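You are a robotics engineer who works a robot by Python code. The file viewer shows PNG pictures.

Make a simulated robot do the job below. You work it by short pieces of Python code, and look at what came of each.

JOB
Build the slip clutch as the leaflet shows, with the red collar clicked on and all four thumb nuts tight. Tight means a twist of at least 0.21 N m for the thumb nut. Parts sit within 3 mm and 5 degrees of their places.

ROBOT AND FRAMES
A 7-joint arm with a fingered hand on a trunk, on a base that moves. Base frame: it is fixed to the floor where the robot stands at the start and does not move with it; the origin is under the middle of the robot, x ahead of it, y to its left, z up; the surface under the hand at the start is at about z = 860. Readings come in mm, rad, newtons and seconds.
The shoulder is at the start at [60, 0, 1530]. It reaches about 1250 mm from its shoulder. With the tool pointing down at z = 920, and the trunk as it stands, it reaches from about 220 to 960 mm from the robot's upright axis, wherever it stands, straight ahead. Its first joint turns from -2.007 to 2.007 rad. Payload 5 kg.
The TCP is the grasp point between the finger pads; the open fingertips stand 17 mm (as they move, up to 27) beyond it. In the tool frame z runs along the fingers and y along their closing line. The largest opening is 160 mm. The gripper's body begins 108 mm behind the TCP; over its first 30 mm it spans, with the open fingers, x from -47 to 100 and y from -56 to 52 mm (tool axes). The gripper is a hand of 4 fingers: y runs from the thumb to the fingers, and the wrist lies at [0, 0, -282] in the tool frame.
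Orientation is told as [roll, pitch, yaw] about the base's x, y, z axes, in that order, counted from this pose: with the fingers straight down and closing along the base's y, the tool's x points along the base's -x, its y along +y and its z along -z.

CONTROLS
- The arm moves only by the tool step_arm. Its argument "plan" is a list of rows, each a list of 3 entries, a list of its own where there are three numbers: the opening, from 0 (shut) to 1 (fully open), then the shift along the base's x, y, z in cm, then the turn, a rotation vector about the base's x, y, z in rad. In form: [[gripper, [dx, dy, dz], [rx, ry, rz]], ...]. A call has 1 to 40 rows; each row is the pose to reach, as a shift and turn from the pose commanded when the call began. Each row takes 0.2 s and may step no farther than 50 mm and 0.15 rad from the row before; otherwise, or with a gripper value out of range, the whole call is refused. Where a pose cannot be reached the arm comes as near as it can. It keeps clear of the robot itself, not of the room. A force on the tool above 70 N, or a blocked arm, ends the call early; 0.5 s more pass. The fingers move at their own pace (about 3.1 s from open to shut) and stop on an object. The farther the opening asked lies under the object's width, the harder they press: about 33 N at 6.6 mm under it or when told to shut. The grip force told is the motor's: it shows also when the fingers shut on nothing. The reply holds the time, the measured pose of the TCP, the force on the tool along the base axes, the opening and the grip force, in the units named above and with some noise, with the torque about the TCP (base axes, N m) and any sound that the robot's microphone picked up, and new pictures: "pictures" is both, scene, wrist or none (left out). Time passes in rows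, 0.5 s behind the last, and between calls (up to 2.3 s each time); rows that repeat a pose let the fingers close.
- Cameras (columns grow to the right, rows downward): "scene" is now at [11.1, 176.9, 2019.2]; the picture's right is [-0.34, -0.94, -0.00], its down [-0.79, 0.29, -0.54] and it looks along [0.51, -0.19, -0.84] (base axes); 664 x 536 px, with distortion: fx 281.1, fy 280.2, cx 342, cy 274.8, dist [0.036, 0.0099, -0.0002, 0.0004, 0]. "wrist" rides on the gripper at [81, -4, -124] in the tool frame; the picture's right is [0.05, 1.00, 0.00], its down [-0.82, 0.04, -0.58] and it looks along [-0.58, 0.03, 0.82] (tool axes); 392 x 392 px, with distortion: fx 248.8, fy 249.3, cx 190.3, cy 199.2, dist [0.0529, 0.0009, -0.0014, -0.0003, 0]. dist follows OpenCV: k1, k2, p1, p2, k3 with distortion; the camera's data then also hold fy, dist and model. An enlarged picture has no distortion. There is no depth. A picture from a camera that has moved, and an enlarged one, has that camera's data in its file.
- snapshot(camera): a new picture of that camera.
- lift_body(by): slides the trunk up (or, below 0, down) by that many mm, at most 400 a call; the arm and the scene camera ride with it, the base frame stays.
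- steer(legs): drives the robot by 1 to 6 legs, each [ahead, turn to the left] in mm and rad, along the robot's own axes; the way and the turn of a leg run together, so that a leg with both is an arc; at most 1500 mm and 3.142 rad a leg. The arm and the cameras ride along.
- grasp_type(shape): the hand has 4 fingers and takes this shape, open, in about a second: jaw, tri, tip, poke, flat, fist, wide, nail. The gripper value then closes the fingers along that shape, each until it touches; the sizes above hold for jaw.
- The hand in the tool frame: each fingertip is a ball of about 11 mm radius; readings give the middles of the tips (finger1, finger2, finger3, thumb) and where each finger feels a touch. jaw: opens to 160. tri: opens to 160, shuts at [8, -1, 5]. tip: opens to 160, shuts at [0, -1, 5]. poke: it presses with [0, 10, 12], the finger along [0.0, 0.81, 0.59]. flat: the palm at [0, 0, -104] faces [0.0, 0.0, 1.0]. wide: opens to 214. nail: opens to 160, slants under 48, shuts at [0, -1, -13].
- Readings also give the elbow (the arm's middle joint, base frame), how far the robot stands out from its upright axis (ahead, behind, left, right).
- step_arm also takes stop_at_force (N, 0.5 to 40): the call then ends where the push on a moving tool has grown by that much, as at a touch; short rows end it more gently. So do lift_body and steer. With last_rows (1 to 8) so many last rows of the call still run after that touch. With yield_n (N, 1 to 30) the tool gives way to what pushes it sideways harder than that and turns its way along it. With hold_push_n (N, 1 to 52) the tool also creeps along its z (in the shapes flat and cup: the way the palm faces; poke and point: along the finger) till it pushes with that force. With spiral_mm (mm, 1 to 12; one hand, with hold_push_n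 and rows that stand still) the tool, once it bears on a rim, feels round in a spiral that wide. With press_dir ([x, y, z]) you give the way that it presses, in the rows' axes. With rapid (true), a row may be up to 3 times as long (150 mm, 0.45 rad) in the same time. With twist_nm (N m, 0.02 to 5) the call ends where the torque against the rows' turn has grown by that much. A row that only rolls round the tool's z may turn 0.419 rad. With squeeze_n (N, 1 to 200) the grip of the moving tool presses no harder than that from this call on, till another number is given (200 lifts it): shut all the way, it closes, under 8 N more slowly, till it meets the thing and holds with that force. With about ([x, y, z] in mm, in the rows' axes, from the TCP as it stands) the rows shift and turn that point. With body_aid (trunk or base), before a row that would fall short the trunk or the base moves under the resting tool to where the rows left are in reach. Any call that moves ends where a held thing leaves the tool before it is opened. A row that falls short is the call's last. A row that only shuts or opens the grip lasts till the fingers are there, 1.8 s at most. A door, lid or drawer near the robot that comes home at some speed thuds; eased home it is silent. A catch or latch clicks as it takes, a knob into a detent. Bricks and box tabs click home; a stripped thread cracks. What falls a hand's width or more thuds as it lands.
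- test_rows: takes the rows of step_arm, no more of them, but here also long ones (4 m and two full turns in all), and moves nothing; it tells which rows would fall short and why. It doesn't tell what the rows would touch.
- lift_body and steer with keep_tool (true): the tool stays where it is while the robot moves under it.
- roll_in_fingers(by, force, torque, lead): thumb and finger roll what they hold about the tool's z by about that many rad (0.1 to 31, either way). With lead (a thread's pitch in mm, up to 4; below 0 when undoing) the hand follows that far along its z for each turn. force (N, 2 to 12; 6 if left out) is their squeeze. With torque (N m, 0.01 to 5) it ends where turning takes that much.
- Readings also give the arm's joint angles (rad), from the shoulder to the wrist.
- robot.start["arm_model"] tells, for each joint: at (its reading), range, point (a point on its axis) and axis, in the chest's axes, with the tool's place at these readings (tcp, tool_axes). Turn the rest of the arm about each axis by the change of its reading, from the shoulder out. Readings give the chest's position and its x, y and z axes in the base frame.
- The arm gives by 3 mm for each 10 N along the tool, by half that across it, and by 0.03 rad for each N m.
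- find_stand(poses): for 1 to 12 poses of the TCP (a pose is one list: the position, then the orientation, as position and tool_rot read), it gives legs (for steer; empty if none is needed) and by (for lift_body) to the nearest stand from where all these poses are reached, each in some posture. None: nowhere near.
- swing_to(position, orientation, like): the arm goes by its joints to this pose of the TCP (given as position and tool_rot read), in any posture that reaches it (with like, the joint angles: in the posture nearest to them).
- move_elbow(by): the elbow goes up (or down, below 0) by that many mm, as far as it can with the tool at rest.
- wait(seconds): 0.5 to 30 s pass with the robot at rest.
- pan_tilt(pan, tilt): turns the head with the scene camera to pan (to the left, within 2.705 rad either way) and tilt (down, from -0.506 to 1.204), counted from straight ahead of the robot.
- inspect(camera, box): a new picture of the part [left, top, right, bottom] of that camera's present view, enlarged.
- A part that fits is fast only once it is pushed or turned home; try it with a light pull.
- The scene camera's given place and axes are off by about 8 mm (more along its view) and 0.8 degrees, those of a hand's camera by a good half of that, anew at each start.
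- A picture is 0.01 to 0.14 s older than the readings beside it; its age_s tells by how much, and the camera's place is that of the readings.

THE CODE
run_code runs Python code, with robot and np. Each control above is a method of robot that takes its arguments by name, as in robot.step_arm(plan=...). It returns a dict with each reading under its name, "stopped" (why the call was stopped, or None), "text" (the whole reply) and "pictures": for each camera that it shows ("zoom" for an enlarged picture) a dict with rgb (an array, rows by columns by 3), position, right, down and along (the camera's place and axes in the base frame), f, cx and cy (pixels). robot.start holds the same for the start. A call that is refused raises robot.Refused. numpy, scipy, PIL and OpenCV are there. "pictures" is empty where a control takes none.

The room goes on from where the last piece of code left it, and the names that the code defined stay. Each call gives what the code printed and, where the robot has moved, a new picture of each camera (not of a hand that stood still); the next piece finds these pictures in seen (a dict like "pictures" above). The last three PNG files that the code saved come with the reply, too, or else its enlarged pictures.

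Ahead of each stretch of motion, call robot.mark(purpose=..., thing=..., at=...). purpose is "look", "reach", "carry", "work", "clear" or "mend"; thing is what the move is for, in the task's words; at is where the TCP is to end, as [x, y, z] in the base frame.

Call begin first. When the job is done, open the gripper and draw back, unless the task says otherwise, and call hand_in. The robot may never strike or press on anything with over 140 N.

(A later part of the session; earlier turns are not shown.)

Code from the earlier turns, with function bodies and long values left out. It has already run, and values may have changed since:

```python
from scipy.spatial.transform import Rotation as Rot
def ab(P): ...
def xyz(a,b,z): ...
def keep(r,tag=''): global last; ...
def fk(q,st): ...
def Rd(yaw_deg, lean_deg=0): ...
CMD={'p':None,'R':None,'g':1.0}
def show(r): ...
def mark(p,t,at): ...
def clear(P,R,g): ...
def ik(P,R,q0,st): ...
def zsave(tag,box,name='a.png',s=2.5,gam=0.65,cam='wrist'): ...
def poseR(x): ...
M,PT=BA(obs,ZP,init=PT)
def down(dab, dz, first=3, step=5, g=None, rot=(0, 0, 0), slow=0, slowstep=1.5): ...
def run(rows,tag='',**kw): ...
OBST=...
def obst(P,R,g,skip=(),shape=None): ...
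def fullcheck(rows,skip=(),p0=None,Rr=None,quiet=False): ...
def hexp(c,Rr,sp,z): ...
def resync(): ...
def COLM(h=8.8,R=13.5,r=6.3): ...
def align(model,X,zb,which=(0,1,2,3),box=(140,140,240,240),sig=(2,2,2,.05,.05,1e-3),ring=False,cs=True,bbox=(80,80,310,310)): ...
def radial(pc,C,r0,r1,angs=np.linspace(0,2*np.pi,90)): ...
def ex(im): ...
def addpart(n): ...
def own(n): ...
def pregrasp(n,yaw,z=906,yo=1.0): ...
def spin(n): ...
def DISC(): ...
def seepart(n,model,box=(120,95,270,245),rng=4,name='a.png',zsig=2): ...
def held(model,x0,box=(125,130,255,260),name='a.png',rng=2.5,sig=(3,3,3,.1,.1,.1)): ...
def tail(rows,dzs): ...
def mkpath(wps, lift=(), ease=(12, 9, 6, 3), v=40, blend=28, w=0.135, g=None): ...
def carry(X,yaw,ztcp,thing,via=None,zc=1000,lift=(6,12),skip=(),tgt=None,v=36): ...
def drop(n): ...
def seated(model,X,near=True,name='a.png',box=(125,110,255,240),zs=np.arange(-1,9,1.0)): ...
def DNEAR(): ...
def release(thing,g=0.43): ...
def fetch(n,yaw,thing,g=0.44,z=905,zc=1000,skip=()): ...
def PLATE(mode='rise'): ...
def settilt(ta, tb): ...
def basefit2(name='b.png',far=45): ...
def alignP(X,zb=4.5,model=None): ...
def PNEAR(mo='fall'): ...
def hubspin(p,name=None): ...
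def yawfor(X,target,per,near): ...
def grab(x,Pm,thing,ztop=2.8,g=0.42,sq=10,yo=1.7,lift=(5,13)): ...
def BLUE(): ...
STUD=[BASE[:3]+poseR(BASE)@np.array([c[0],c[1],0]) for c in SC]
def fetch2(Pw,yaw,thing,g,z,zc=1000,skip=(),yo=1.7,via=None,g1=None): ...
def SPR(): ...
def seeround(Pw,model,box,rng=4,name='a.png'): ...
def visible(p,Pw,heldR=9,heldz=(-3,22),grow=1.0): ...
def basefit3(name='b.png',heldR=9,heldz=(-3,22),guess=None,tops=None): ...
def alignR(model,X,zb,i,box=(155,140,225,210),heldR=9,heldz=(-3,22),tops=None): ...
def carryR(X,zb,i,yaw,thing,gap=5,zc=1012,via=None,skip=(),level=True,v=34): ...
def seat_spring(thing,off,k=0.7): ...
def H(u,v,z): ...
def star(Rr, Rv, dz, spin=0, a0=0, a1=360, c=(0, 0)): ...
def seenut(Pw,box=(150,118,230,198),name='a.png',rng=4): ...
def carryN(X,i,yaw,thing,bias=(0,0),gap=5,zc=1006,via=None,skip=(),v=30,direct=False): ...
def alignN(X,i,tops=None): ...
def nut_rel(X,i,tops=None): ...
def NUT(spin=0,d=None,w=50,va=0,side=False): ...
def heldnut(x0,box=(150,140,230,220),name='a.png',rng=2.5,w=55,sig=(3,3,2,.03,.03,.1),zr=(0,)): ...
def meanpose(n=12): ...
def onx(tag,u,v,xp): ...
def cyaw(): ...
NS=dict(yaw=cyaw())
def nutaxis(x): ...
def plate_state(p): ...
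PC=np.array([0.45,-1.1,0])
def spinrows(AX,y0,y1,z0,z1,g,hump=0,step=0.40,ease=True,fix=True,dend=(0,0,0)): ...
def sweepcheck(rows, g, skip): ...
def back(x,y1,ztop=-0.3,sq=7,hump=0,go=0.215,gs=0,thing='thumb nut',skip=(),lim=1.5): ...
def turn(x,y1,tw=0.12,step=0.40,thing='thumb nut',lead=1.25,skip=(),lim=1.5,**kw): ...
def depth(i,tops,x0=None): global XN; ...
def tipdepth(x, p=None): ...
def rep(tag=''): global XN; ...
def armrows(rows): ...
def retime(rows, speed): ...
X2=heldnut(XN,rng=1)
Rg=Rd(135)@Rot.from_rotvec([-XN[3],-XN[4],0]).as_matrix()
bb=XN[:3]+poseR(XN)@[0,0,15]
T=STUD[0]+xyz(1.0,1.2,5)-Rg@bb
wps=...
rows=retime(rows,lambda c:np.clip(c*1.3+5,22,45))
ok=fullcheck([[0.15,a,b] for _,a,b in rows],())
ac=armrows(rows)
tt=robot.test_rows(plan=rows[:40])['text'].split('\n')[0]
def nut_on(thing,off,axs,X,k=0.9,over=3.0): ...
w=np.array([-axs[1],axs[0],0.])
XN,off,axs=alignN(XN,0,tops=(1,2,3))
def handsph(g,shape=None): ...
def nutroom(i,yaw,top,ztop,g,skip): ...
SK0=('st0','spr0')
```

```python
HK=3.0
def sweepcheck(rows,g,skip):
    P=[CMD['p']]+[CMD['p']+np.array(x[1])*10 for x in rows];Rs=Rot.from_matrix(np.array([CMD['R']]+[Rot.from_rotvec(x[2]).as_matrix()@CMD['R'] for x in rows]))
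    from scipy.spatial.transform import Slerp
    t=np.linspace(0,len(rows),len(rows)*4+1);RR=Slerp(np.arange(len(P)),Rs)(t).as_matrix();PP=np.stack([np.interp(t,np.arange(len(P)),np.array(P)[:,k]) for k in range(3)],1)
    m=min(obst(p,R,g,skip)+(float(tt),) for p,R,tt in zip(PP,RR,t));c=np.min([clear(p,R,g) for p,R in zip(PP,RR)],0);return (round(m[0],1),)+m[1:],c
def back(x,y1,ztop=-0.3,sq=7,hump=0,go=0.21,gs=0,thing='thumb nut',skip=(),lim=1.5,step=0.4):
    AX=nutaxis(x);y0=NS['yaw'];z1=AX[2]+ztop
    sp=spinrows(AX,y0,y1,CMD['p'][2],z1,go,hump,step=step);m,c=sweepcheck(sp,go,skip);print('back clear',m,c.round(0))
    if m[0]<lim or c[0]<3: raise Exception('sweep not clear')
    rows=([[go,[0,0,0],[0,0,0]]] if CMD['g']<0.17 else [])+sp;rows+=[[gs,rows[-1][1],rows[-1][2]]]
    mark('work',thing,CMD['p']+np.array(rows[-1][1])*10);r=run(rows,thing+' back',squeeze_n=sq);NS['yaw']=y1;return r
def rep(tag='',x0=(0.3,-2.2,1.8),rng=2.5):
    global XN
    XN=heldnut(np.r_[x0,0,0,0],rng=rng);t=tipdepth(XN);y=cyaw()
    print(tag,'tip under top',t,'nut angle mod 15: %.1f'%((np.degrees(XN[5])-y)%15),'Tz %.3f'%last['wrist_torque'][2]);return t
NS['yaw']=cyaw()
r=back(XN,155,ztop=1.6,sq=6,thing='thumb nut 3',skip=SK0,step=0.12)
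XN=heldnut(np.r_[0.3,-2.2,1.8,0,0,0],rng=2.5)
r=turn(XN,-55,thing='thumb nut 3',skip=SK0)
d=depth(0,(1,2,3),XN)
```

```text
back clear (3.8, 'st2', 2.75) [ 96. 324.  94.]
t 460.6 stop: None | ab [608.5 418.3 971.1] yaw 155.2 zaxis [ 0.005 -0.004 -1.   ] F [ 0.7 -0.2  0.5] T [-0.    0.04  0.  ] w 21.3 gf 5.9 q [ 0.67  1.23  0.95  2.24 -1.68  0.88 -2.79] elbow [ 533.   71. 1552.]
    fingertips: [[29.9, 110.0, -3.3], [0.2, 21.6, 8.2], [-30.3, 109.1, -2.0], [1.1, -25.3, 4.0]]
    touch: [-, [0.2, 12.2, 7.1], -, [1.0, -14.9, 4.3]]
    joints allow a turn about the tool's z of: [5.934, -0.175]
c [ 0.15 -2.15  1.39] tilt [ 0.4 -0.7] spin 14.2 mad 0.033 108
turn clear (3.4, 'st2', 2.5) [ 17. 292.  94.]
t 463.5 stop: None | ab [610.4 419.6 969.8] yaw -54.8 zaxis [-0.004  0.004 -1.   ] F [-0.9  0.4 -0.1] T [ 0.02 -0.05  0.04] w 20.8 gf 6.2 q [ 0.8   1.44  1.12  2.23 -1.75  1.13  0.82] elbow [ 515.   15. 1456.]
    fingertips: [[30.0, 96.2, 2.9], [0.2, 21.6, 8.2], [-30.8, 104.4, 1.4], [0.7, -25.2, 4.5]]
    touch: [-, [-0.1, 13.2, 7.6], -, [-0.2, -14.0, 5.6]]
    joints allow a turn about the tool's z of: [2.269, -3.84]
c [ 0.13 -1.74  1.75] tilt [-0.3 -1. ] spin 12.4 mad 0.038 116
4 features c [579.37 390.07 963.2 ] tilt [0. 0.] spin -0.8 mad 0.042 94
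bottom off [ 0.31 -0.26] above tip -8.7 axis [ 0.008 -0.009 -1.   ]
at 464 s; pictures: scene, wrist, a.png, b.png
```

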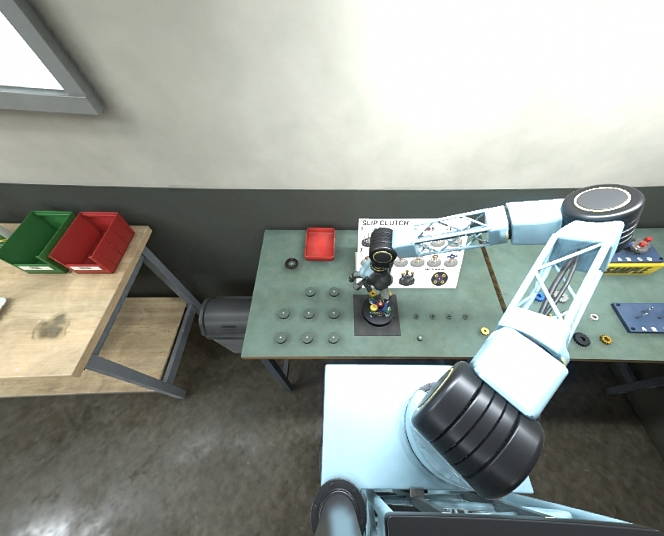

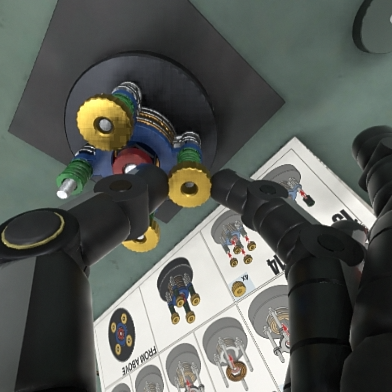

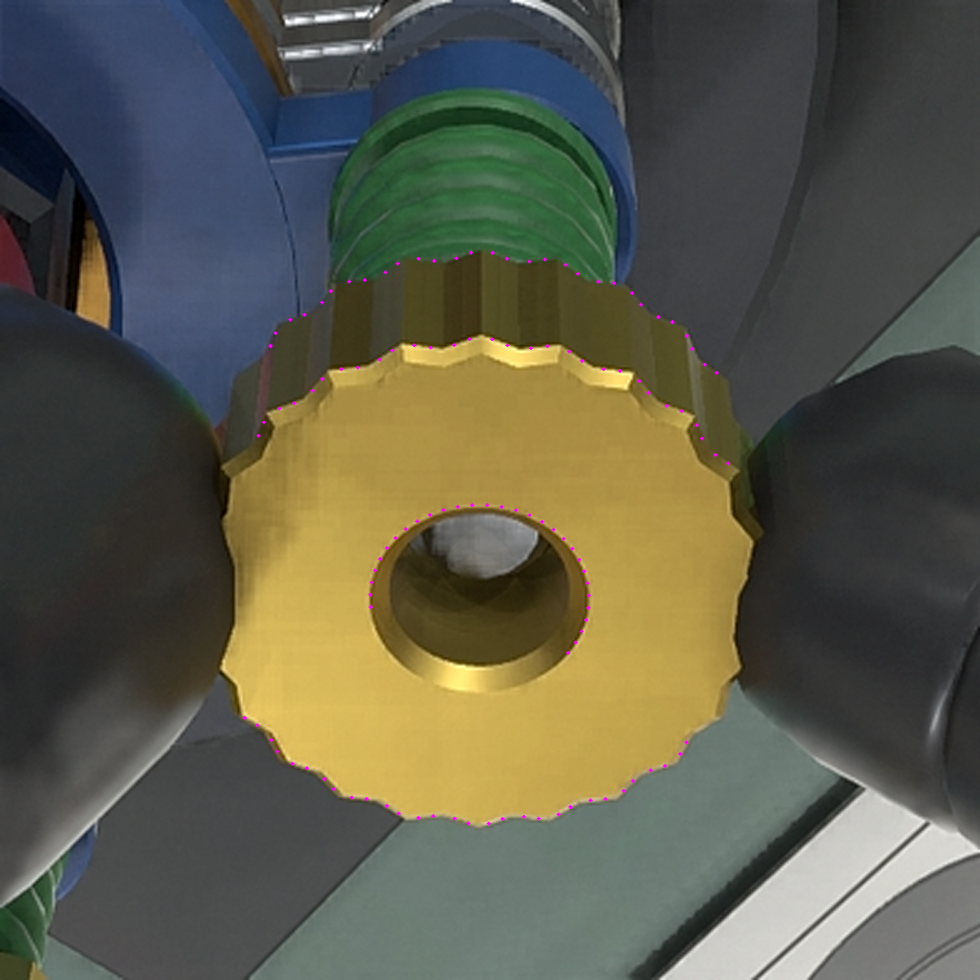

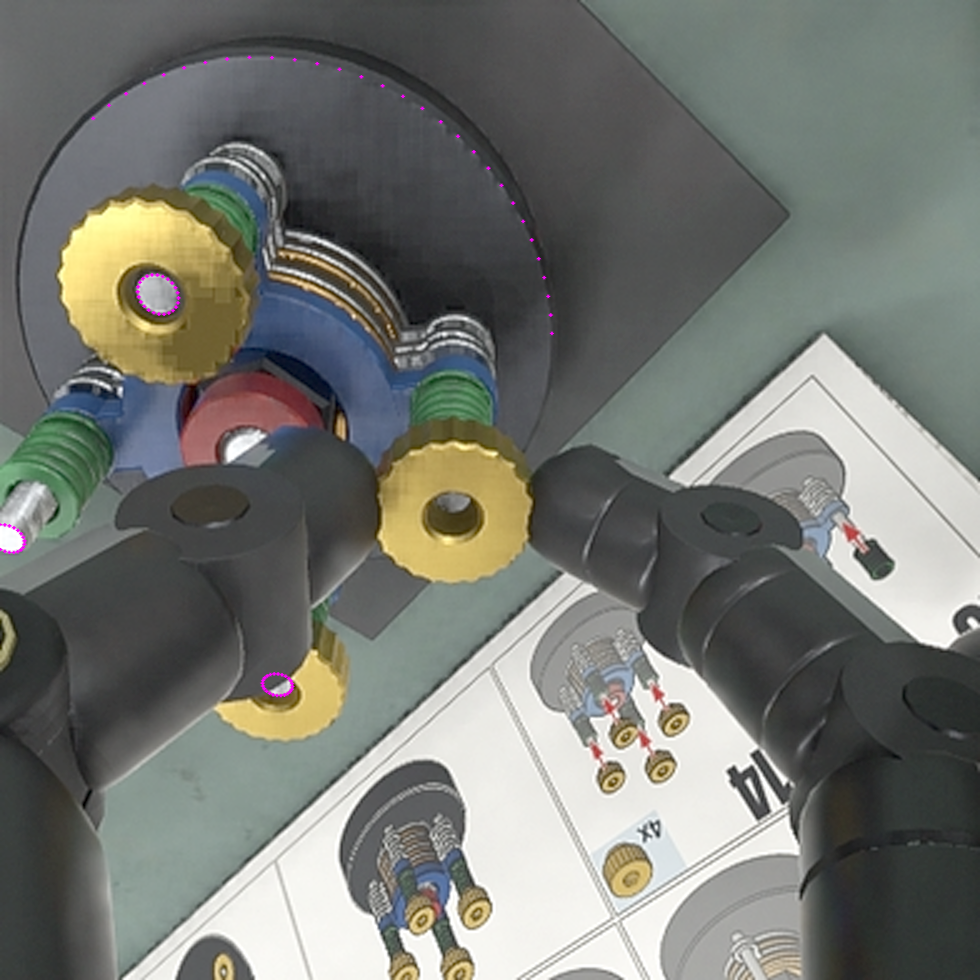

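```python
for k in range(2):
    r=back(XN,155,ztop=1.8,sq=6,hump=11,thing='thumb nut 3',skip=SK0)
    XN=heldnut(np.r_[0.3,-2.2,1.8,0,0,0],rng=2.5)
    if r['stopped'] or r['gripper_force']<2.5: break
    r=turn(XN,-55,thing='thumb nut 3',skip=SK0)
    d0=d;d=depth(0,(2,3),XN);print('tip',tipdepth(XN))
    if r['stopped'] or abs(d-d0+.73)>0.5 or r['elbow'][2]<1380: break
```

```text
back clear (3.4, 'st2', 10.75) [ 17. 292.  94.]
Traceback (most recent call last):
  File "code167", line 3, in <module>
    r=back(XN,155,ztop=1.8,sq=6,hump=11,thing='thumb nut 3',skip=SK0)
  File "code166", line 13, in back
    mark('work',thing,CMD['p']+np.array(rows[-1][1])*10);r=run(rows,thing+' back',squeeze_n=sq);NS['yaw']=y1;return r
                                                           ~~~^^^^^^^^^^^^^^^^^^^^^^^^^^^^^^^^^
  File "code39", line 9, in run
    r=keep(robot.step_arm(plan=rows,**kw),tag)
           ~~~~~~~~~~~~~~^^^^^^^^^^^^^^^^
Refused: row 2 steps farther than a row can; nothing moved
at 464 s; pictures: scene, wrist
```

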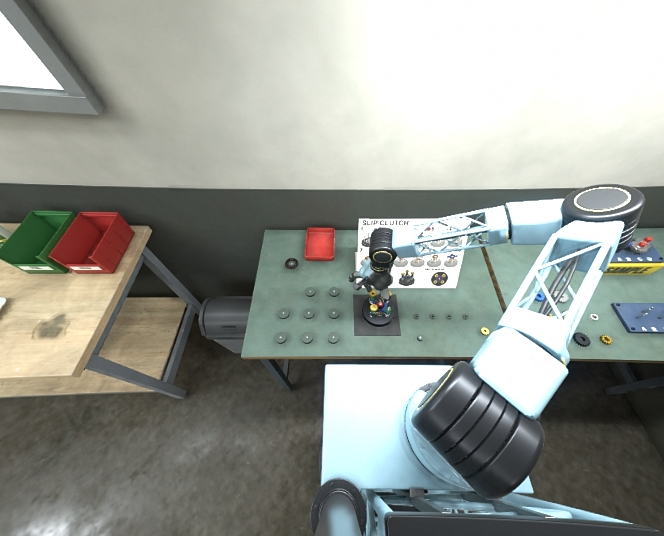

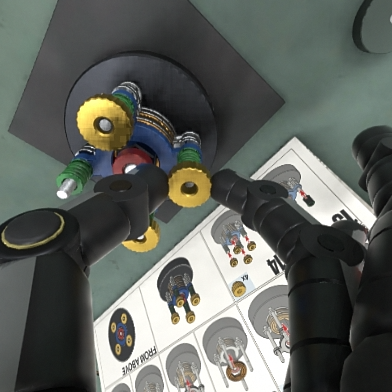

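```python
def hoprows(AX,y0,y1,z1,g,hump,step=0.40):
    A=np.radians(y1-y0);e=0.135;n=int(np.ceil((A-2*e)/step));ang=np.r_[e,e+(A-2*e)*np.arange(1,n+1)/n,A];p0=CMD['p'];rows=[]
    for k,t in enumerate(ang):
        R=Rd(y0+np.degrees(t));P=AX-R@PC;P[2]=z1+(hump if k<len(ang)-1 else 0)
        rows.append([g,[float(v) for v in (P-p0)/10],[float(v) for v in Rot.from_matrix(R@CMD['R'].T).as_rotvec()]])
    return rows
def back(x,y1,ztop=-0.3,sq=7,hump=0,go=0.21,gs=0,thing='thumb nut',skip=(),lim=1.5,step=0.4):
    AX=nutaxis(x);y0=NS['yaw'];z1=AX[2]+ztop
    sp=hoprows(AX,y0,y1,z1,go,hump,step);m,c=sweepcheck(sp,go,skip);print('back clear',m,c.round(0))
    if m[0]<lim or c[0]<3: raise Exception('sweep not clear')
    rows=([[go,[0,0,0],[0,0,0]]] if CMD['g']<0.17 else [])+sp
    if hump: rows+=[[go,rows[-1][1],rows[-1][2]]]
    rows+=[[gs,rows[-1][1],rows[-1][2]]]
    mark('work',thing,CMD['p']+np.array(rows[-1][1])*10);r=run(rows,thing+' back',squeeze_n=sq);NS['yaw']=y1;return r
for k in range(2):
    r=back(XN,155,ztop=1.8,sq=6,hump=9,thing='thumb nut 3',skip=SK0)
    XN=heldnut(np.r_[0.3,-2.2,1.8,0,0,0],rng=2.5)
    if r['stopped'] or r['gripper_force']<2.5: break
    r=turn(XN,-55,thing='thumb nut 3',skip=SK0)
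    d0=d;d=depth(0,(2,3),XN);print('tip',tipdepth(XN))
    if r['stopped'] or abs(d-d0+.73)>0.5 or r['elbow'][2]<1380: break
```

```text
back clear (3.6, 'st2', 11.0) [ 17. 292.  94.]
t 469.0 stop: None | ab [609.7 418.5 972.1] yaw 155.0 zaxis [ 0.003 -0.003 -1.   ] F [ 0.5  0.5 -0.3] T [-0.    0.02  0.02] w 24.2 gf 5.7 q [ 0.68  1.25  0.97  2.24 -1.69  0.91 -2.8 ] elbow [ 534.   64. 1542.]
    mean force: [0.2, 0.2, 0.16]
    fingertips: [[30.1, 113.2, -5.7], [0.1, 20.9, 6.5], [-29.5, 112.9, -6.2], [-0.2, -25.8, 3.9]]
    touch: [-, [-0.3, 12.4, 5.1], -, [-0.6, -14.8, 3.9]]
    joints allow a turn about the tool's z of: [5.934, -0.175]
c [ 0.09 -1.88  2.15] tilt [ 0.4 -0.7] spin 12.4 mad 0.032 114
turn clear (2.9, 'st2', 2.5) [ 16. 291.  93.]
t 472.0 stop: None | ab [609.2 417.8 970.3] yaw -55.1 zaxis [-0.001  0.005 -1.   ] F [-0.6  0.8  0.6] T [-0.01 -0.01  0.  ] w 23.7 gf 5.5 q [ 0.81  1.48  1.14  2.23 -1.76  1.17  0.81] elbow [ 506.    7. 1439.]
    fingertips: [[29.7, 96.9, 3.7], [0.1, 20.9, 6.5], [-30.0, 94.9, 4.4], [-0.2, -25.8, 3.9]]
    touch: [-, [-0.9, 13.3, 6.5], -, [1.4, -14.1, 4.3]]
    joints allow a turn about the tool's z of: [2.269, -3.84]
c [ 0.34 -1.79  2.08] tilt [-0.1 -0.9] spin 11.0 mad 0.036 115
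3 features c [579.71 390.73 963.13] tilt [0. 0.] spin -0.8 mad 0.041 75
bottom off [ 0.21 -0.17] above tip -9.3 axis [ 0.007 -0.007 -1.   ]
tip 6.12
back clear (3.3, 'st2', 11.0) [ 16. 291.  93.]
t 477.4 stop: None | ab [608.1 419.1 970.3] yaw 155.3 zaxis [ 0.001 -0.002 -1.   ] F [0.1 0.1 0.6] T [0.   0.   0.02] w 22.8 gf 5.9 q [ 0.7   1.27  0.98  2.24 -1.7   0.94 -2.8 ] elbow [ 533.   59. 1533.]
    mean force: [0.06, 0.12, 0.19]
    fingertips: [[29.7, 113.9, -4.5], [0.1, 20.9, 6.5], [-30.4, 112.8, -6.5], [-0.2, -25.8, 3.9]]
    touch: [-, [-1.0, 12.7, 5.7], -, [1.0, -14.0, 4.5]]
    joints allow a turn about the tool's z of: [5.934, -0.175]
c [ 0.77 -1.57  1.77] tilt [ 0.5 -0.7] spin 11.7 mad 0.029 116
turn clear (2.7, 'st2', 2.5) [ 15. 291.  92.]
t 480.4 stop: None | ab [611.8 419.3 969.5] yaw -55.1 zaxis [-0.001  0.002 -1.   ] F [-3.9  1.  -0.3] T [0.04 0.04 0.02] w 22.8 gf 5.9 q [ 0.83  1.51  1.16  2.23 -1.78  1.21  0.8 ] elbow [ 503.    2. 1422.]
    fingertips: [[29.9, 97.1, 3.1], [0.1, 20.9, 6.5], [-30.0, 94.0, 4.6], [-0.2, -25.8, 3.9]]
    touch: [-, [-1.2, 12.7, 5.7], -, [1.0, -14.7, 4.0]]
    joints allow a turn about the tool's z of: [2.269, -3.84]
c [ 1.34 -1.99  1.99] tilt [-0.1 -0.8] spin 10.5 mad 0.032 118
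3 features c [579.39 390.71 963.68] tilt [0. 0.] spin -0.8 mad 0.041 75
bottom off [ 0.28 -0.19] above tip -10.0 axis [ 0.009 -0.008 -1.   ]
tip 5.32
at 480 s; pictures: scene, wrist, a.png, b.png
```

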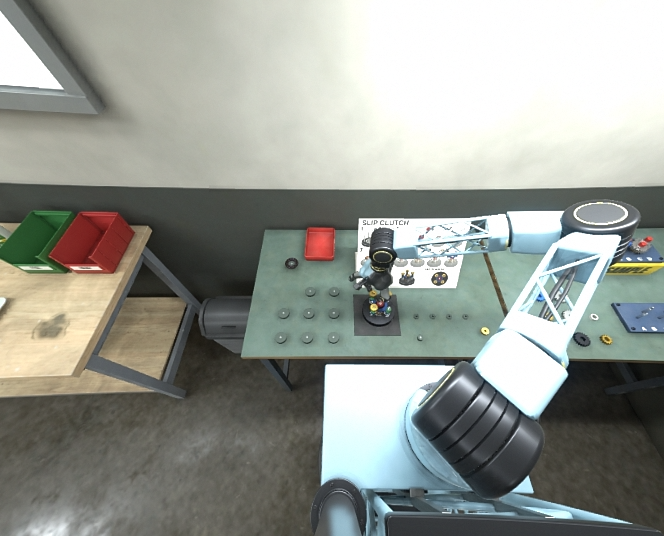

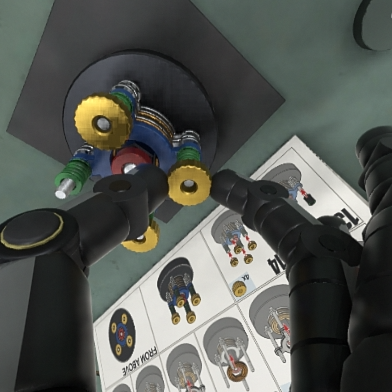

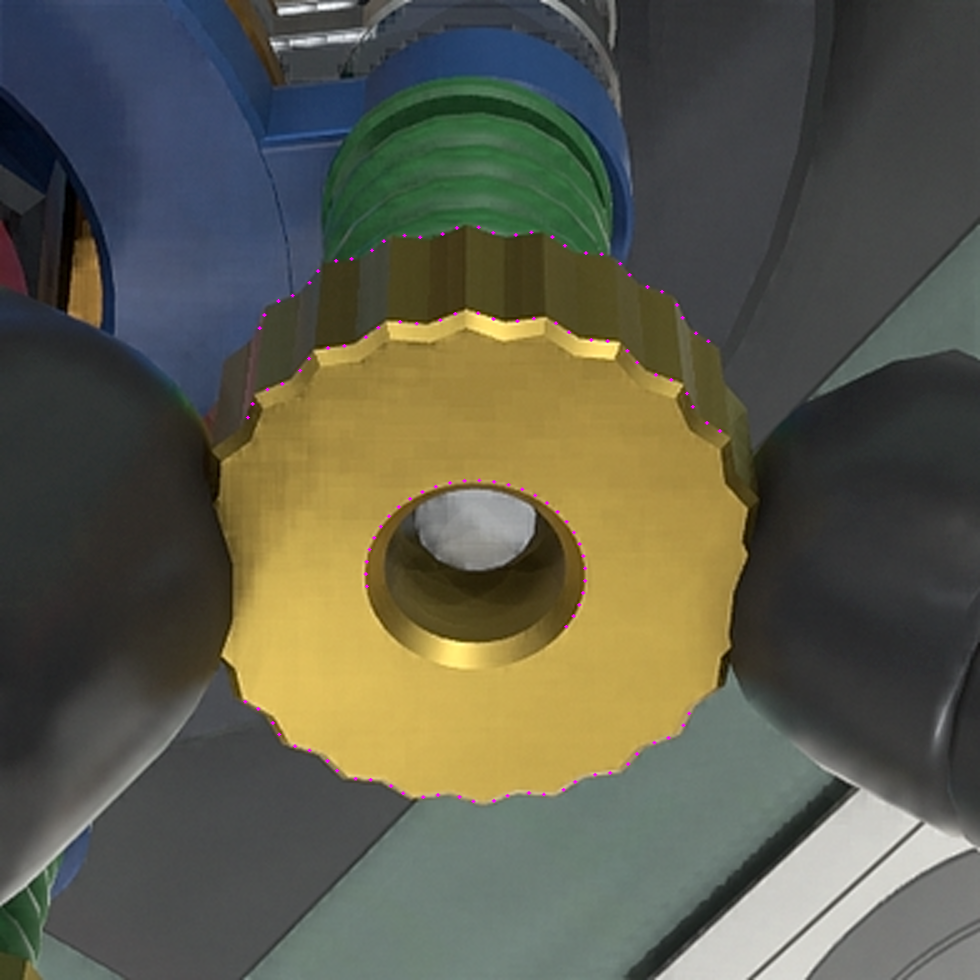

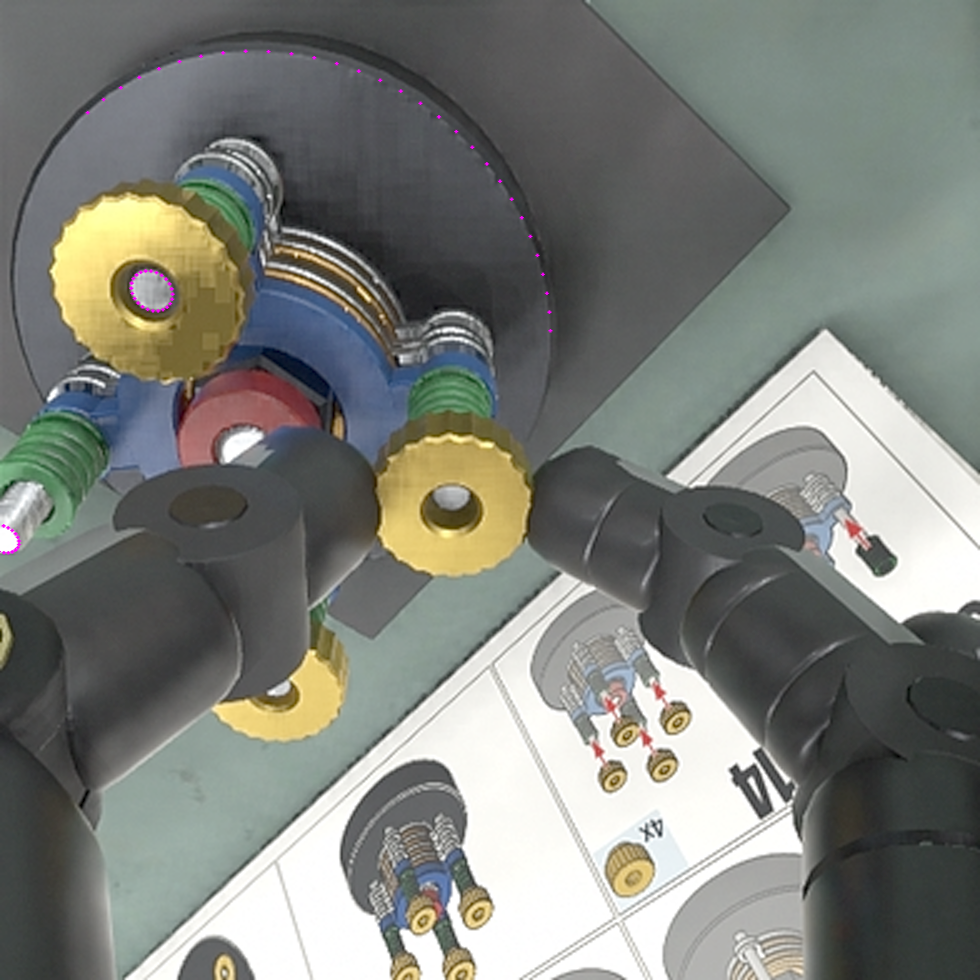

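```python
for k in range(3):
    r=back(XN,155,ztop=2.1,sq=6,hump=9,thing='thumb nut 3',skip=SK0,lim=1.0)
    XN=heldnut(np.r_[0.3,-2.2,2.0,0,0,0],rng=2.5)
    if r['stopped'] or r['gripper_force']<2.5: break
    r=turn(XN,-55,thing='thumb nut 3',skip=SK0,lim=1.0)
    d0=d;d=depth(0,(2,3),XN);print('tip',tipdepth(XN))
    if r['stopped'] or abs(d-d0+.73)>0.5 or r['elbow'][2]<1340: break
```

```text
back clear (3.1, 'st2', 10.75) [ 15. 291.  92.]
t 485.7 stop: None | ab [610.2 419.2 969.1] yaw 155.2 zaxis [ 0.001 -0.003 -1.   ] F [ 0.4 -1.1  1.3] T [0.04 0.   0.  ] w 23.8 gf 6.4 q [ 0.71  1.29  1.    2.24 -1.7   0.96 -2.81] elbow [ 526.   54. 1520.]
    mean force: [0.04, 0.11, 0.03]
    fingertips: [[30.4, 112.9, -6.7], [0.1, 22.1, 6.1], [-29.5, 113.0, -4.8], [0.3, -24.0, 3.7]]
    touch: [-, [-1.0, 14.8, 5.7], -, [0.7, -13.7, 3.6]]
    joints allow a turn about the tool's z of: [5.934, -0.175]
c [-0.27 -1.08  1.03] tilt [ 0.4 -0.7] spin 11.0 mad 0.03 114
turn clear (2.6, 'N3', 3.75) [ 16. 292.  91.]
t 488.7 stop: None | ab [609.5 419.  968.4] yaw -55.0 zaxis [-0.002  0.003 -1.   ] F [-0.9  0.5 -0.5] T [ 0.04 -0.01 -0.02] w 23.5 gf 6.3 q [ 0.84  1.54  1.19  2.24 -1.79  1.25  0.79] elbow [ 499.   -6. 1404.]
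    fingertips: [[29.9, 97.0, 4.0], [0.1, 22.1, 6.1], [-30.5, 96.2, 5.5], [0.5, -24.3, 4.4]]
    touch: [-, [-1.1, 13.6, 6.2], -, [0.9, -14.0, 3.7]]
    joints allow a turn about the tool's z of: [2.269, -3.84]
c [-0.24 -1.56  2.29] tilt [-0.1 -0.9] spin 9.8 mad 0.031 115
3 features c [580.35 390.37 963.71] tilt [0. 0.] spin -0.7 mad 0.04 78
bottom off [ 0.27 -0.27] above tip -11.0 axis [ 0.008 -0.009 -1.   ]
tip 4.55
back clear (3.6, 'st2', 10.75) [ 16. 292.  91.]
t 494.1 stop: None | ab [608.3 419.  966.9] yaw 155.3 zaxis [ 0.005 -0.002 -1.   ] F [ 0.  -0.2  0.8] T [ 0.01 -0.    0.02] w 22.6 gf 6.2 q [ 0.72  1.31  1.01  2.24 -1.71  0.98 -2.81] elbow [ 525.   48. 1515.]
    mean force: [0.11, -0.03, -0.01]
    fingertips: [[30.4, 110.8, -4.9], [-0.4, 21.2, 6.7], [-30.3, 111.4, -3.1], [0.5, -24.3, 4.4]]
    touch: [-, [-0.4, 12.5, 5.7], -, [0.8, -13.9, 3.9]]
    joints allow a turn about the tool's z of: [5.934, -0.175]
c [ 0.65 -1.61  0.62] tilt [ 0.2 -0.7] spin 10.3 mad 0.035 112
turn clear (2.5, 'N3', 3.75) [ 15. 291.  91.]
t 497.0 stop: None | ab [611.9 416.7 966.9] yaw -55.1 zaxis [-0.002  0.003 -1.   ] F [-2.5  0.3  0.1] T [0.   0.01 0.01] w 22.3 gf 6.4 q [ 0.86  1.59  1.2   2.23 -1.82  1.28  0.78] elbow [ 492.   -8. 1387.]
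    fingertips: [[30.6, 93.6, 3.8], [-0.4, 21.2, 6.7], [-29.6, 93.9, 4.1], [0.5, -24.3, 4.4]]
    touch: [-, [-1.1, 12.8, 6.0], -, [1.1, -14.1, 4.2]]
    joints allow a turn about the tool's z of: [2.269, -3.84]
c [ 1.04 -1.81  1.51] tilt [-0.  -0.7] spin 9.3 mad 0.032 116
3 features c [580.25 390.72 962.84] tilt [0. 0.] spin -0.8 mad 0.044 76
bottom off [ 0.24 -0.28] above tip -11.5 axis [ 0.007 -0.007 -1.   ]
tip 3.8
back clear (3.4, 'st2', 10.75) [ 15. 291.  91.]
t 502.3 stop: None | ab [608.1 419.  967.8] yaw 155.3 zaxis [ 0.001 -0.003 -1.   ] F [ 1.3  1.1 -1.1] T [0.03 0.01 0.02] w 21.8 gf 5.7 q [ 0.72  1.32  1.01  2.24 -1.73  0.98 -2.81] elbow [ 526.   45. 1509.]
    mean force: [0.7, 0.1, 0.15]
    fingertips: [[30.1, 110.7, -3.7], [-0.4, 21.2, 6.7], [-29.6, 110.0, -2.9], [-0.4, -24.5, 4.9]]
    touch: [-, [-0.8, 13.4, 6.7], -, [0.1, -14.9, 5.3]]
    joints allow a turn about the tool's z of: [5.411, -0.175]
c [ 0.15 -2.06  1.54] tilt [ 0.1 -0.8] spin 9.6 mad 0.026 113
turn clear (2.3, 'N3', 3.75) [ 15. 292.  90.]
t 505.2 stop: None | ab [608.9 419.7 967.3] yaw -55.0 zaxis [-0.001  0.003 -1.   ] F [-0.7 -0.1  0.2] T [-0.   -0.01  0.02] w 19.9 gf 5.5 q [ 0.86  1.61  1.21  2.23 -1.83  1.31  0.78] elbow [ 490.   -9. 1377.]
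    fingertips: [[30.2, 94.5, 4.2], [-0.3, 21.6, 7.2], [-29.4, 94.6, 4.7], [-0.4, -24.5, 4.9]]
    touch: [-, [-0.3, 13.6, 6.6], -, [0.9, -13.6, 4.7]]
    joints allow a turn about the tool's z of: [1.92, -3.84]
c [ 0.1  -1.58  2.23] tilt [-0.2 -0.7] spin 9.2 mad 0.027 114
3 features c [579.27 390.66 963.48] tilt [0. 0.] spin -0.7 mad 0.033 74
bottom off [ 0.29 -0.23] above tip -12.3 axis [ 0.008 -0.007 -1.   ]
tip 3.07
at 505 s; pictures: scene, wrist, a.png, b.png
```

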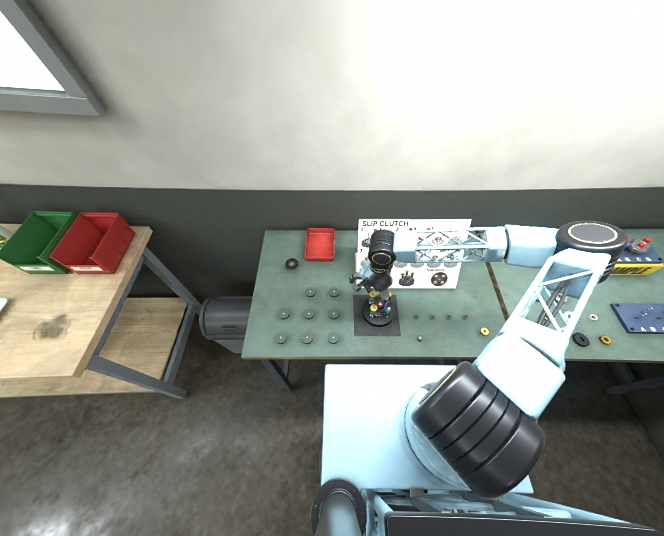

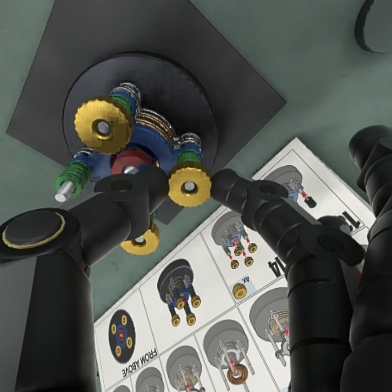

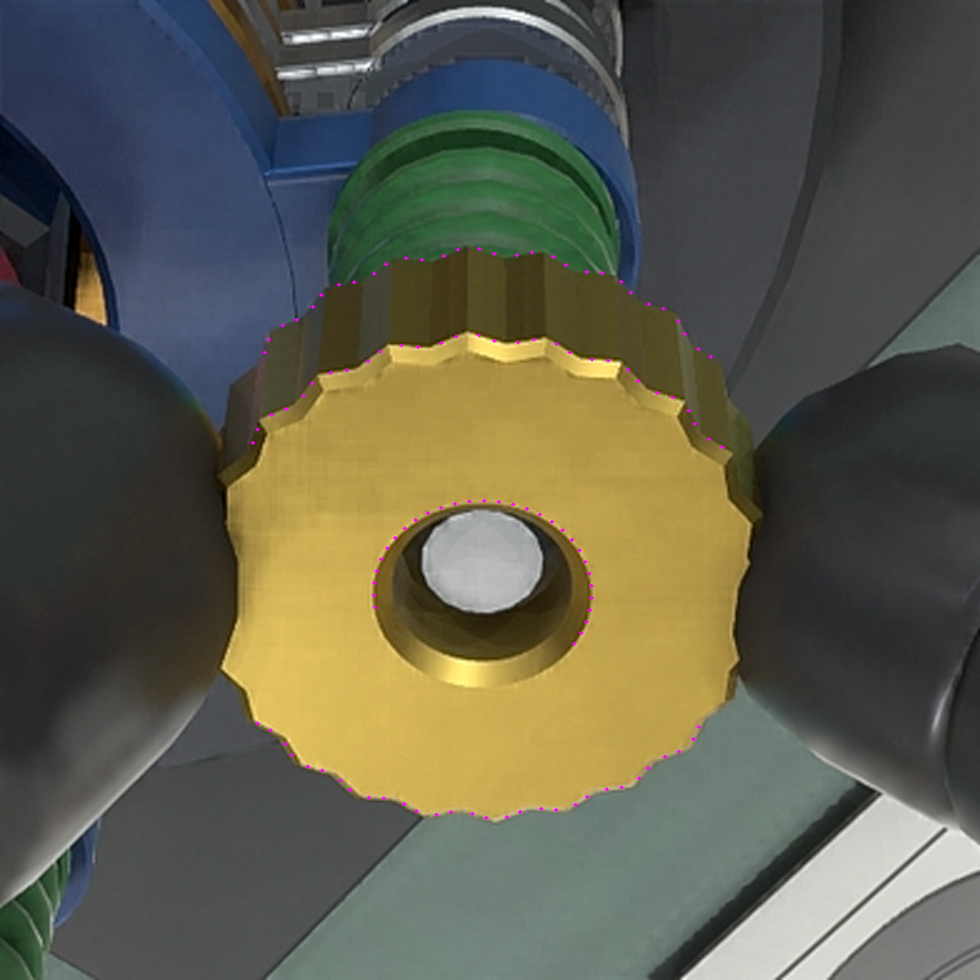

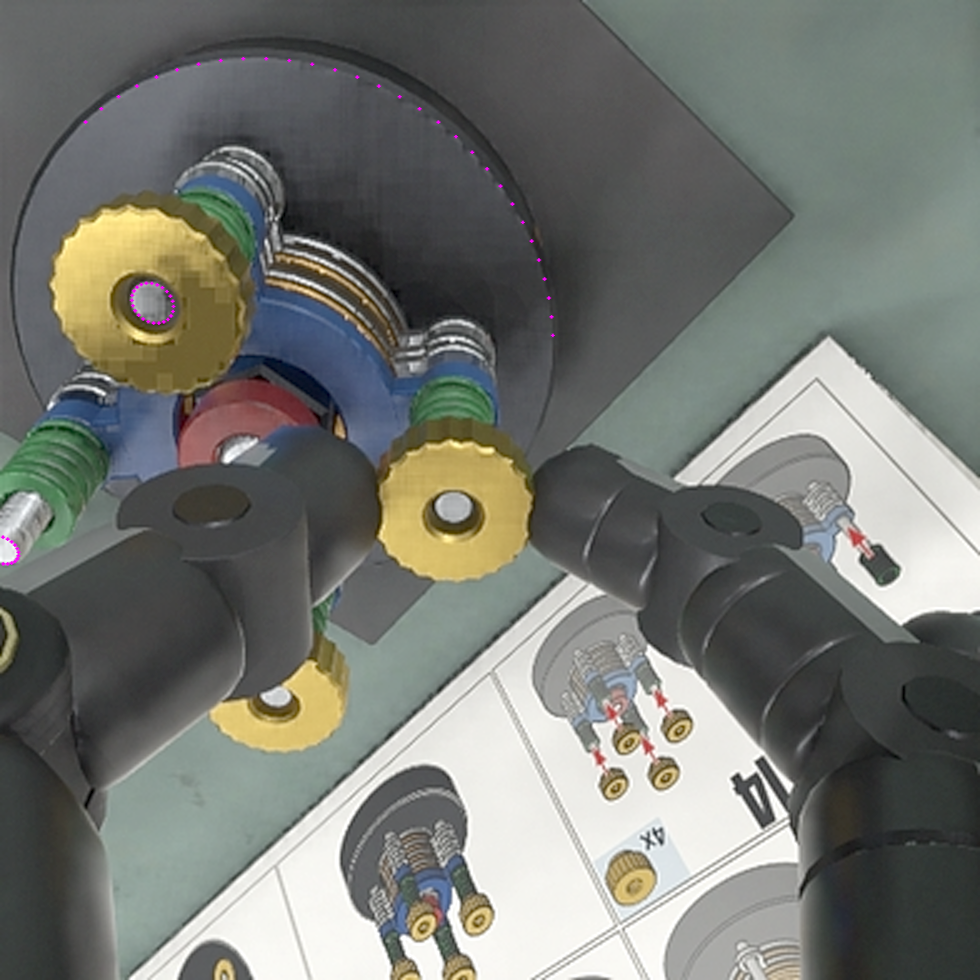

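```python
r=back(XN,155,ztop=2.3,sq=8,hump=9,thing='thumb nut 3',skip=SK0,lim=1.0)
XN=heldnut(np.r_[0.3,-2.2,2.0,0,0,0],rng=2.5)
r=turn(XN,-50,tw=0.11,step=0.3,thing='thumb nut 3',skip=SK0,lim=1.0)
t=rep();print(NS['yaw'])
zsave('sc',(352,280,407,335),'c.png',gam=.7,cam='scene',s=1.6)
```

```text
back clear (2.8, 'st2', 10.75) [ 15. 292.  90.]
t 510.3 stop: None | ab [610.6 418.4 967.7] yaw 155.3 zaxis [ 0.005 -0.    -1.   ] F [ 0.2  1.6 -0.1] T [-0.01  0.02  0.02] w 24.5 gf 8.2 q [ 0.74  1.34  1.03  2.24 -1.73  1.   -2.81] elbow [ 525.   40. 1504.]
    mean force: [0.28, 0.1, 0.0]
    fingertips: [[30.4, 120.2, -10.7], [0.0, 21.6, 5.8], [-30.5, 119.5, -10.0], [0.3, -25.3, 4.0]]
    touch: [-, [-0.6, 13.0, 6.1], -, [0.6, -13.6, 4.7]]
    joints allow a turn about the tool's z of: [5.236, -0.175]
c [-0.83 -1.32  2.91] tilt [ 0.1 -0.8] spin 9.6 mad 0.026 110
turn clear (1.7, 'N3', 4.75) [ 20. 297.  90.]
t 513.5 stop: None | ab [609.1 420.3 967.2] yaw -49.9 zaxis [-0.003  0.001 -1.   ] F [-2.2 -2.   2.7] T [-0.02 -0.01  0.07] w 22.5 gf 8.4 q [ 0.87  1.64  1.23  2.23 -1.84  1.34  0.68] elbow [ 485.  -11. 1364.]
    fingertips: [[30.3, 95.1, 4.0], [-0.1, 21.2, 5.7], [-29.3, 108.0, -1.9], [-0.2, -24.6, 4.0]]
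    touch: [-, [-1.2, 12.6, 5.7], -, [0.2, -14.1, 4.3]]
    joints allow a turn about the tool's z of: [1.571, -3.665]
c [-0.58 -1.4   2.74] tilt [-0.1 -0.9] spin 7.5 mad 0.032 111
 tip under top 2.33 nut angle mod 15: 12.5 Tz 0.070
-50.00000000000007
at 513 s; pictures: scene, wrist, a.png, c.png
```

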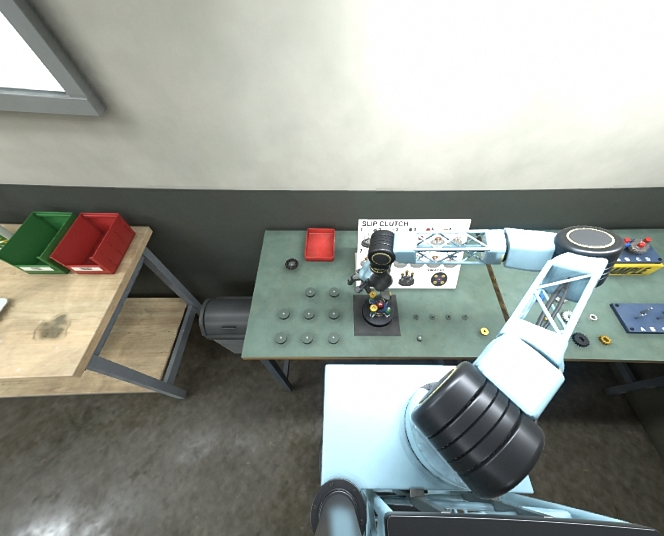

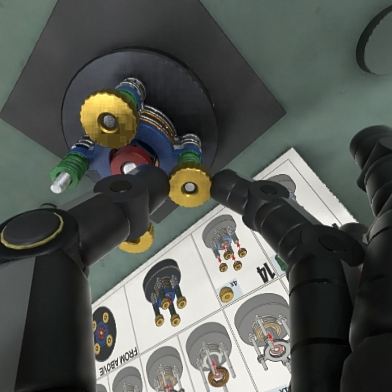

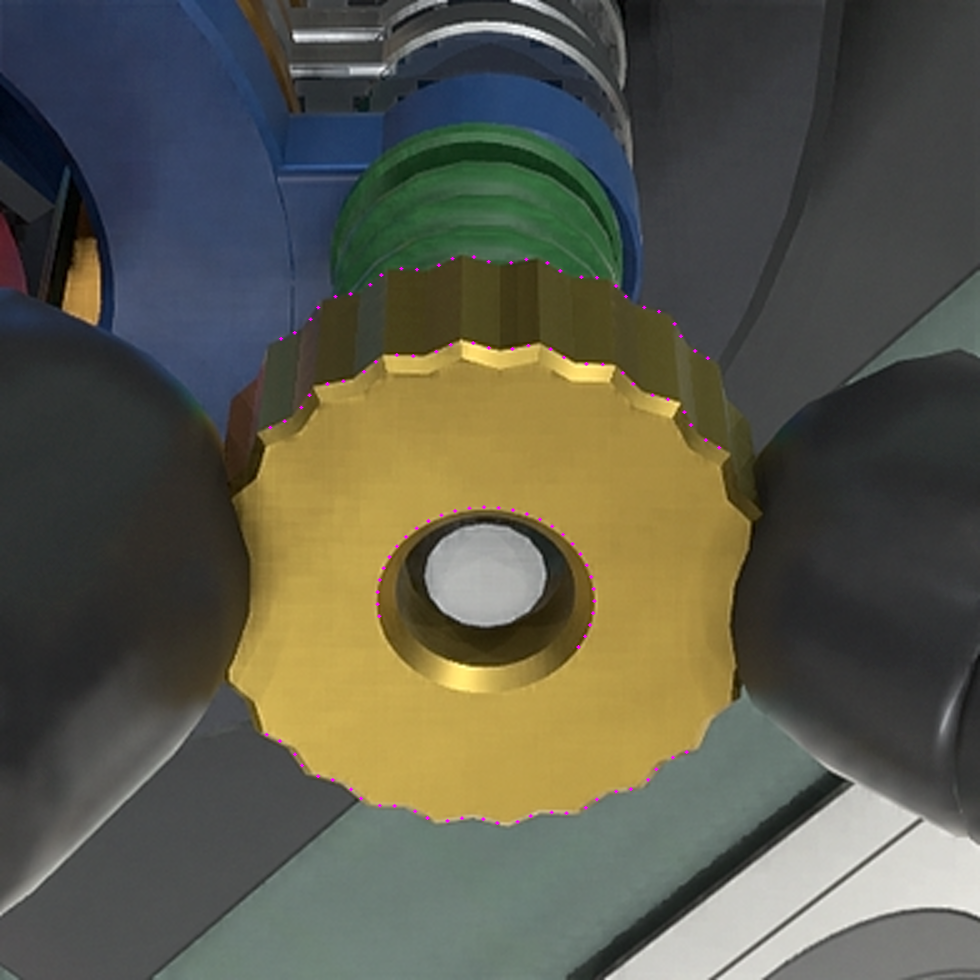

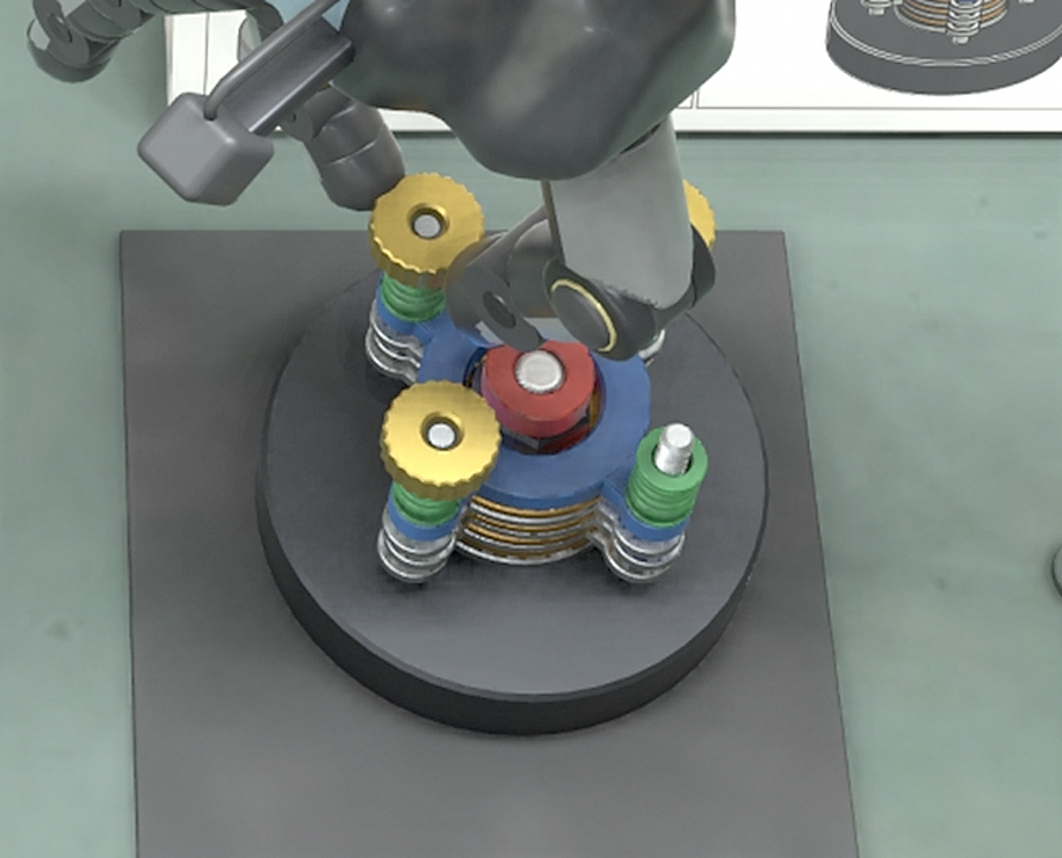

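```python
a,b,_,_=OBST['st0'];OBST['N0']=(a,b,14,965.3)
SK2=('st2','spr2')
for top in (970.4,965.5):
    for g in (0.148,0.21):
        print(top,g,[(y,round(nutroom(2,y,top,1.0,g,SK2)[0],1)) for y in (240,225,205,200,180,160,155,135,110,90,70,45,25,20,15,0)])
def sim(q,poses,n=12):
    P0,R0_=CMD['p'],CMD['R'];y0=cyaw()
    for P,y in poses:
        for t in np.linspace(0,1,n+1)[1:]: q=ik(P0+(P-P0)*t,Rd(y0+(y-y0)*t),q,last)
        P0,y0=P,y;pts=fk(q,last)[0];print(ab(P).round(0),y,q.round(2),'elbow',ab(pts[3]).round(0))
    return q
q=sim(np.array(last['joint angles']),[(xyz(609,419,1005),-50),(xyz(492,-10,903),45),(xyz(552,362,985),155),(xyz(552,362,970),20)])
print(robot.start['arm_model'])
```

```text
970.4 0.148 [(240, 10.6), (225, 16.9), (205, 9.9), (200, 8.6), (180, 5.9), (160, 8.2), (155, 9.5), (135, 13.8), (110, 8.4), (90, 5.7), (70, 8.1), (45, 16.3), (25, 9.3), (20, 7.6), (15, 6.2), (0, 4.2)]
970.4 0.21 [(240, 8.3), (225, 15.5), (205, 6.6), (200, 4.9), (180, 1.4), (160, 4.4), (155, 6.1), (135, 13.8), (110, 4.8), (90, 1.2), (70, 4.3), (45, 14.7), (25, 6.7), (20, 4.6), (15, 2.9), (0, 0.5)]
965.5 0.148 [(240, 8.5), (225, 16.2), (205, 8.4), (200, 6.8), (180, 3.8), (160, 6.4), (155, 7.9), (135, 8.9), (110, 6.7), (90, 3.6), (70, 6.3), (45, 15.5), (25, 7.0), (20, 4.9), (15, 3.2), (0, 1.0)]
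965.5 0.21 [(240, 6.4), (225, 14.9), (205, 5.3), (200, 3.3), (180, -0.7), (160, 2.8), (155, 4.7), (135, 8.9), (110, 3.3), (90, -0.7), (70, 2.7), (45, 14.1), (25, 4.6), (20, 2.1), (15, 0.1), (0, -2.7)]
[ 609.  419. 1005.] -50 [ 0.88  1.6   1.28  2.26 -1.78  1.37  0.69] elbow [ 484.  -15. 1389.]
[492. -10. 903.] 45 [ 1.54  1.34  0.85  2.1  -1.75  0.83 -1.83] elbow [ 180. -142. 1500.]
[552. 362. 985.] 155 [ 0.85  1.24  0.96  2.38 -1.78  0.92 -2.79] elbow [ 478.    6. 1553.]
[552. 362. 970.] 20 [ 0.99  1.5   1.11  2.37 -1.87  1.2  -0.51] elbow [ 441.  -51. 1429.]
{'at': [0.84858, 0.80739, 0.13736, 2.07153, -0.36006, 0.28484, -1.97728], 'range': [[-1.95477, 1.95477], [-0.31416, 2.70526], [-2.56563, 2.56563], [0.03491, 2.56563], [-2.86234, 2.86234], [-2.00713, 2.00713], [-3.00197, 3.00197]], 'point': [[59.9, 0.2, -99.9], [59.9, 0.2, 0.1], [131.4, -81.0, 103.6], [322.3, -288.7, 314.4], [390.0, -334.4, 184.2], [470.8, -369.3, -116.5], [470.8, -369.3, -186.5]], 'axis': [[0.0001, -0.0001, -1.0], [0.7503, 0.6611, 0.0], [0.4776, -0.542, 0.6915], [0.6807, 0.7259, 0.0989], [0.2581, -0.1113, -0.9597], [0.3955, 0.9185, -0.0001], [0.0, -0.0001, -1.0]], 'slides': [False, False, False, False, False, False, False], 'tcp': [470.8, -369.3, -398.2], 'tool_axes': [[-1.0, 0.0001, 0.0], [0.0001, 1.0, -0.0001], [0.0, -0.0001, -1.0]]}
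at 513 s; pictures: none, as the robot has not moved
```

```python
p=CMD['p'];mark('clear','thumb nut 3',p+[0,0,36])
rows=[[0.22,[0,0,0],[0,0,0]]]+[[0.22,[0,0,z],[0,0,0]] for z in (0.6,1.9,3.1,3.6)]
print(sweepcheck(rows,0.22,SK0+('N0',)))
r=run(rows,'nut3 clear')
mark('reach','thumb nut 4',PT['nut1']+[0,0,28])
r=keep(robot.move_elbow(by=270),'elbow');show(r)
```

```text
((8.7, 'hubin', 0.0), array([ 19.836, 296.894,  89.742]))
t 516.2 stop: None | ab [ 609.2  419.2 1002.6] yaw -49.9 zaxis [-0.003  0.001 -1.   ] F [-0.5 -0.2  0.2] T [-0.01  0.01  0.02] w 34.5 gf 0.0 q [ 0.88  1.6   1.28  2.25 -1.78  1.36  0.68] elbow [ 487.  -10. 1388.]
    fingertips: [[30.1, 124.7, -15.3], [0.1, 28.2, 6.7], [-29.2, 125.7, -14.0], [0.3, -30.8, 4.2]]
    joints allow a turn about the tool's z of: [2.269, -3.665]
t 518.9 stop: None | ab [ 609.5  418.1 1002.3] yaw -49.9 zaxis [-0.003  0.001 -1.   ] F [-0.6 -0.3  0.5] T [ 0.01  0.03 -0.01] w 34.5 gf 0.1 q [ 0.53  1.01  0.78  2.25 -1.51  0.64  0.74] elbow [ 533.  151. 1652.]
    fingertips: [[30.1, 124.7, -15.3], [0.1, 28.2, 6.7], [-29.2, 125.7, -14.0], [0.3, -30.8, 4.2]]
at 519 s; pictures: scene, wrist
```

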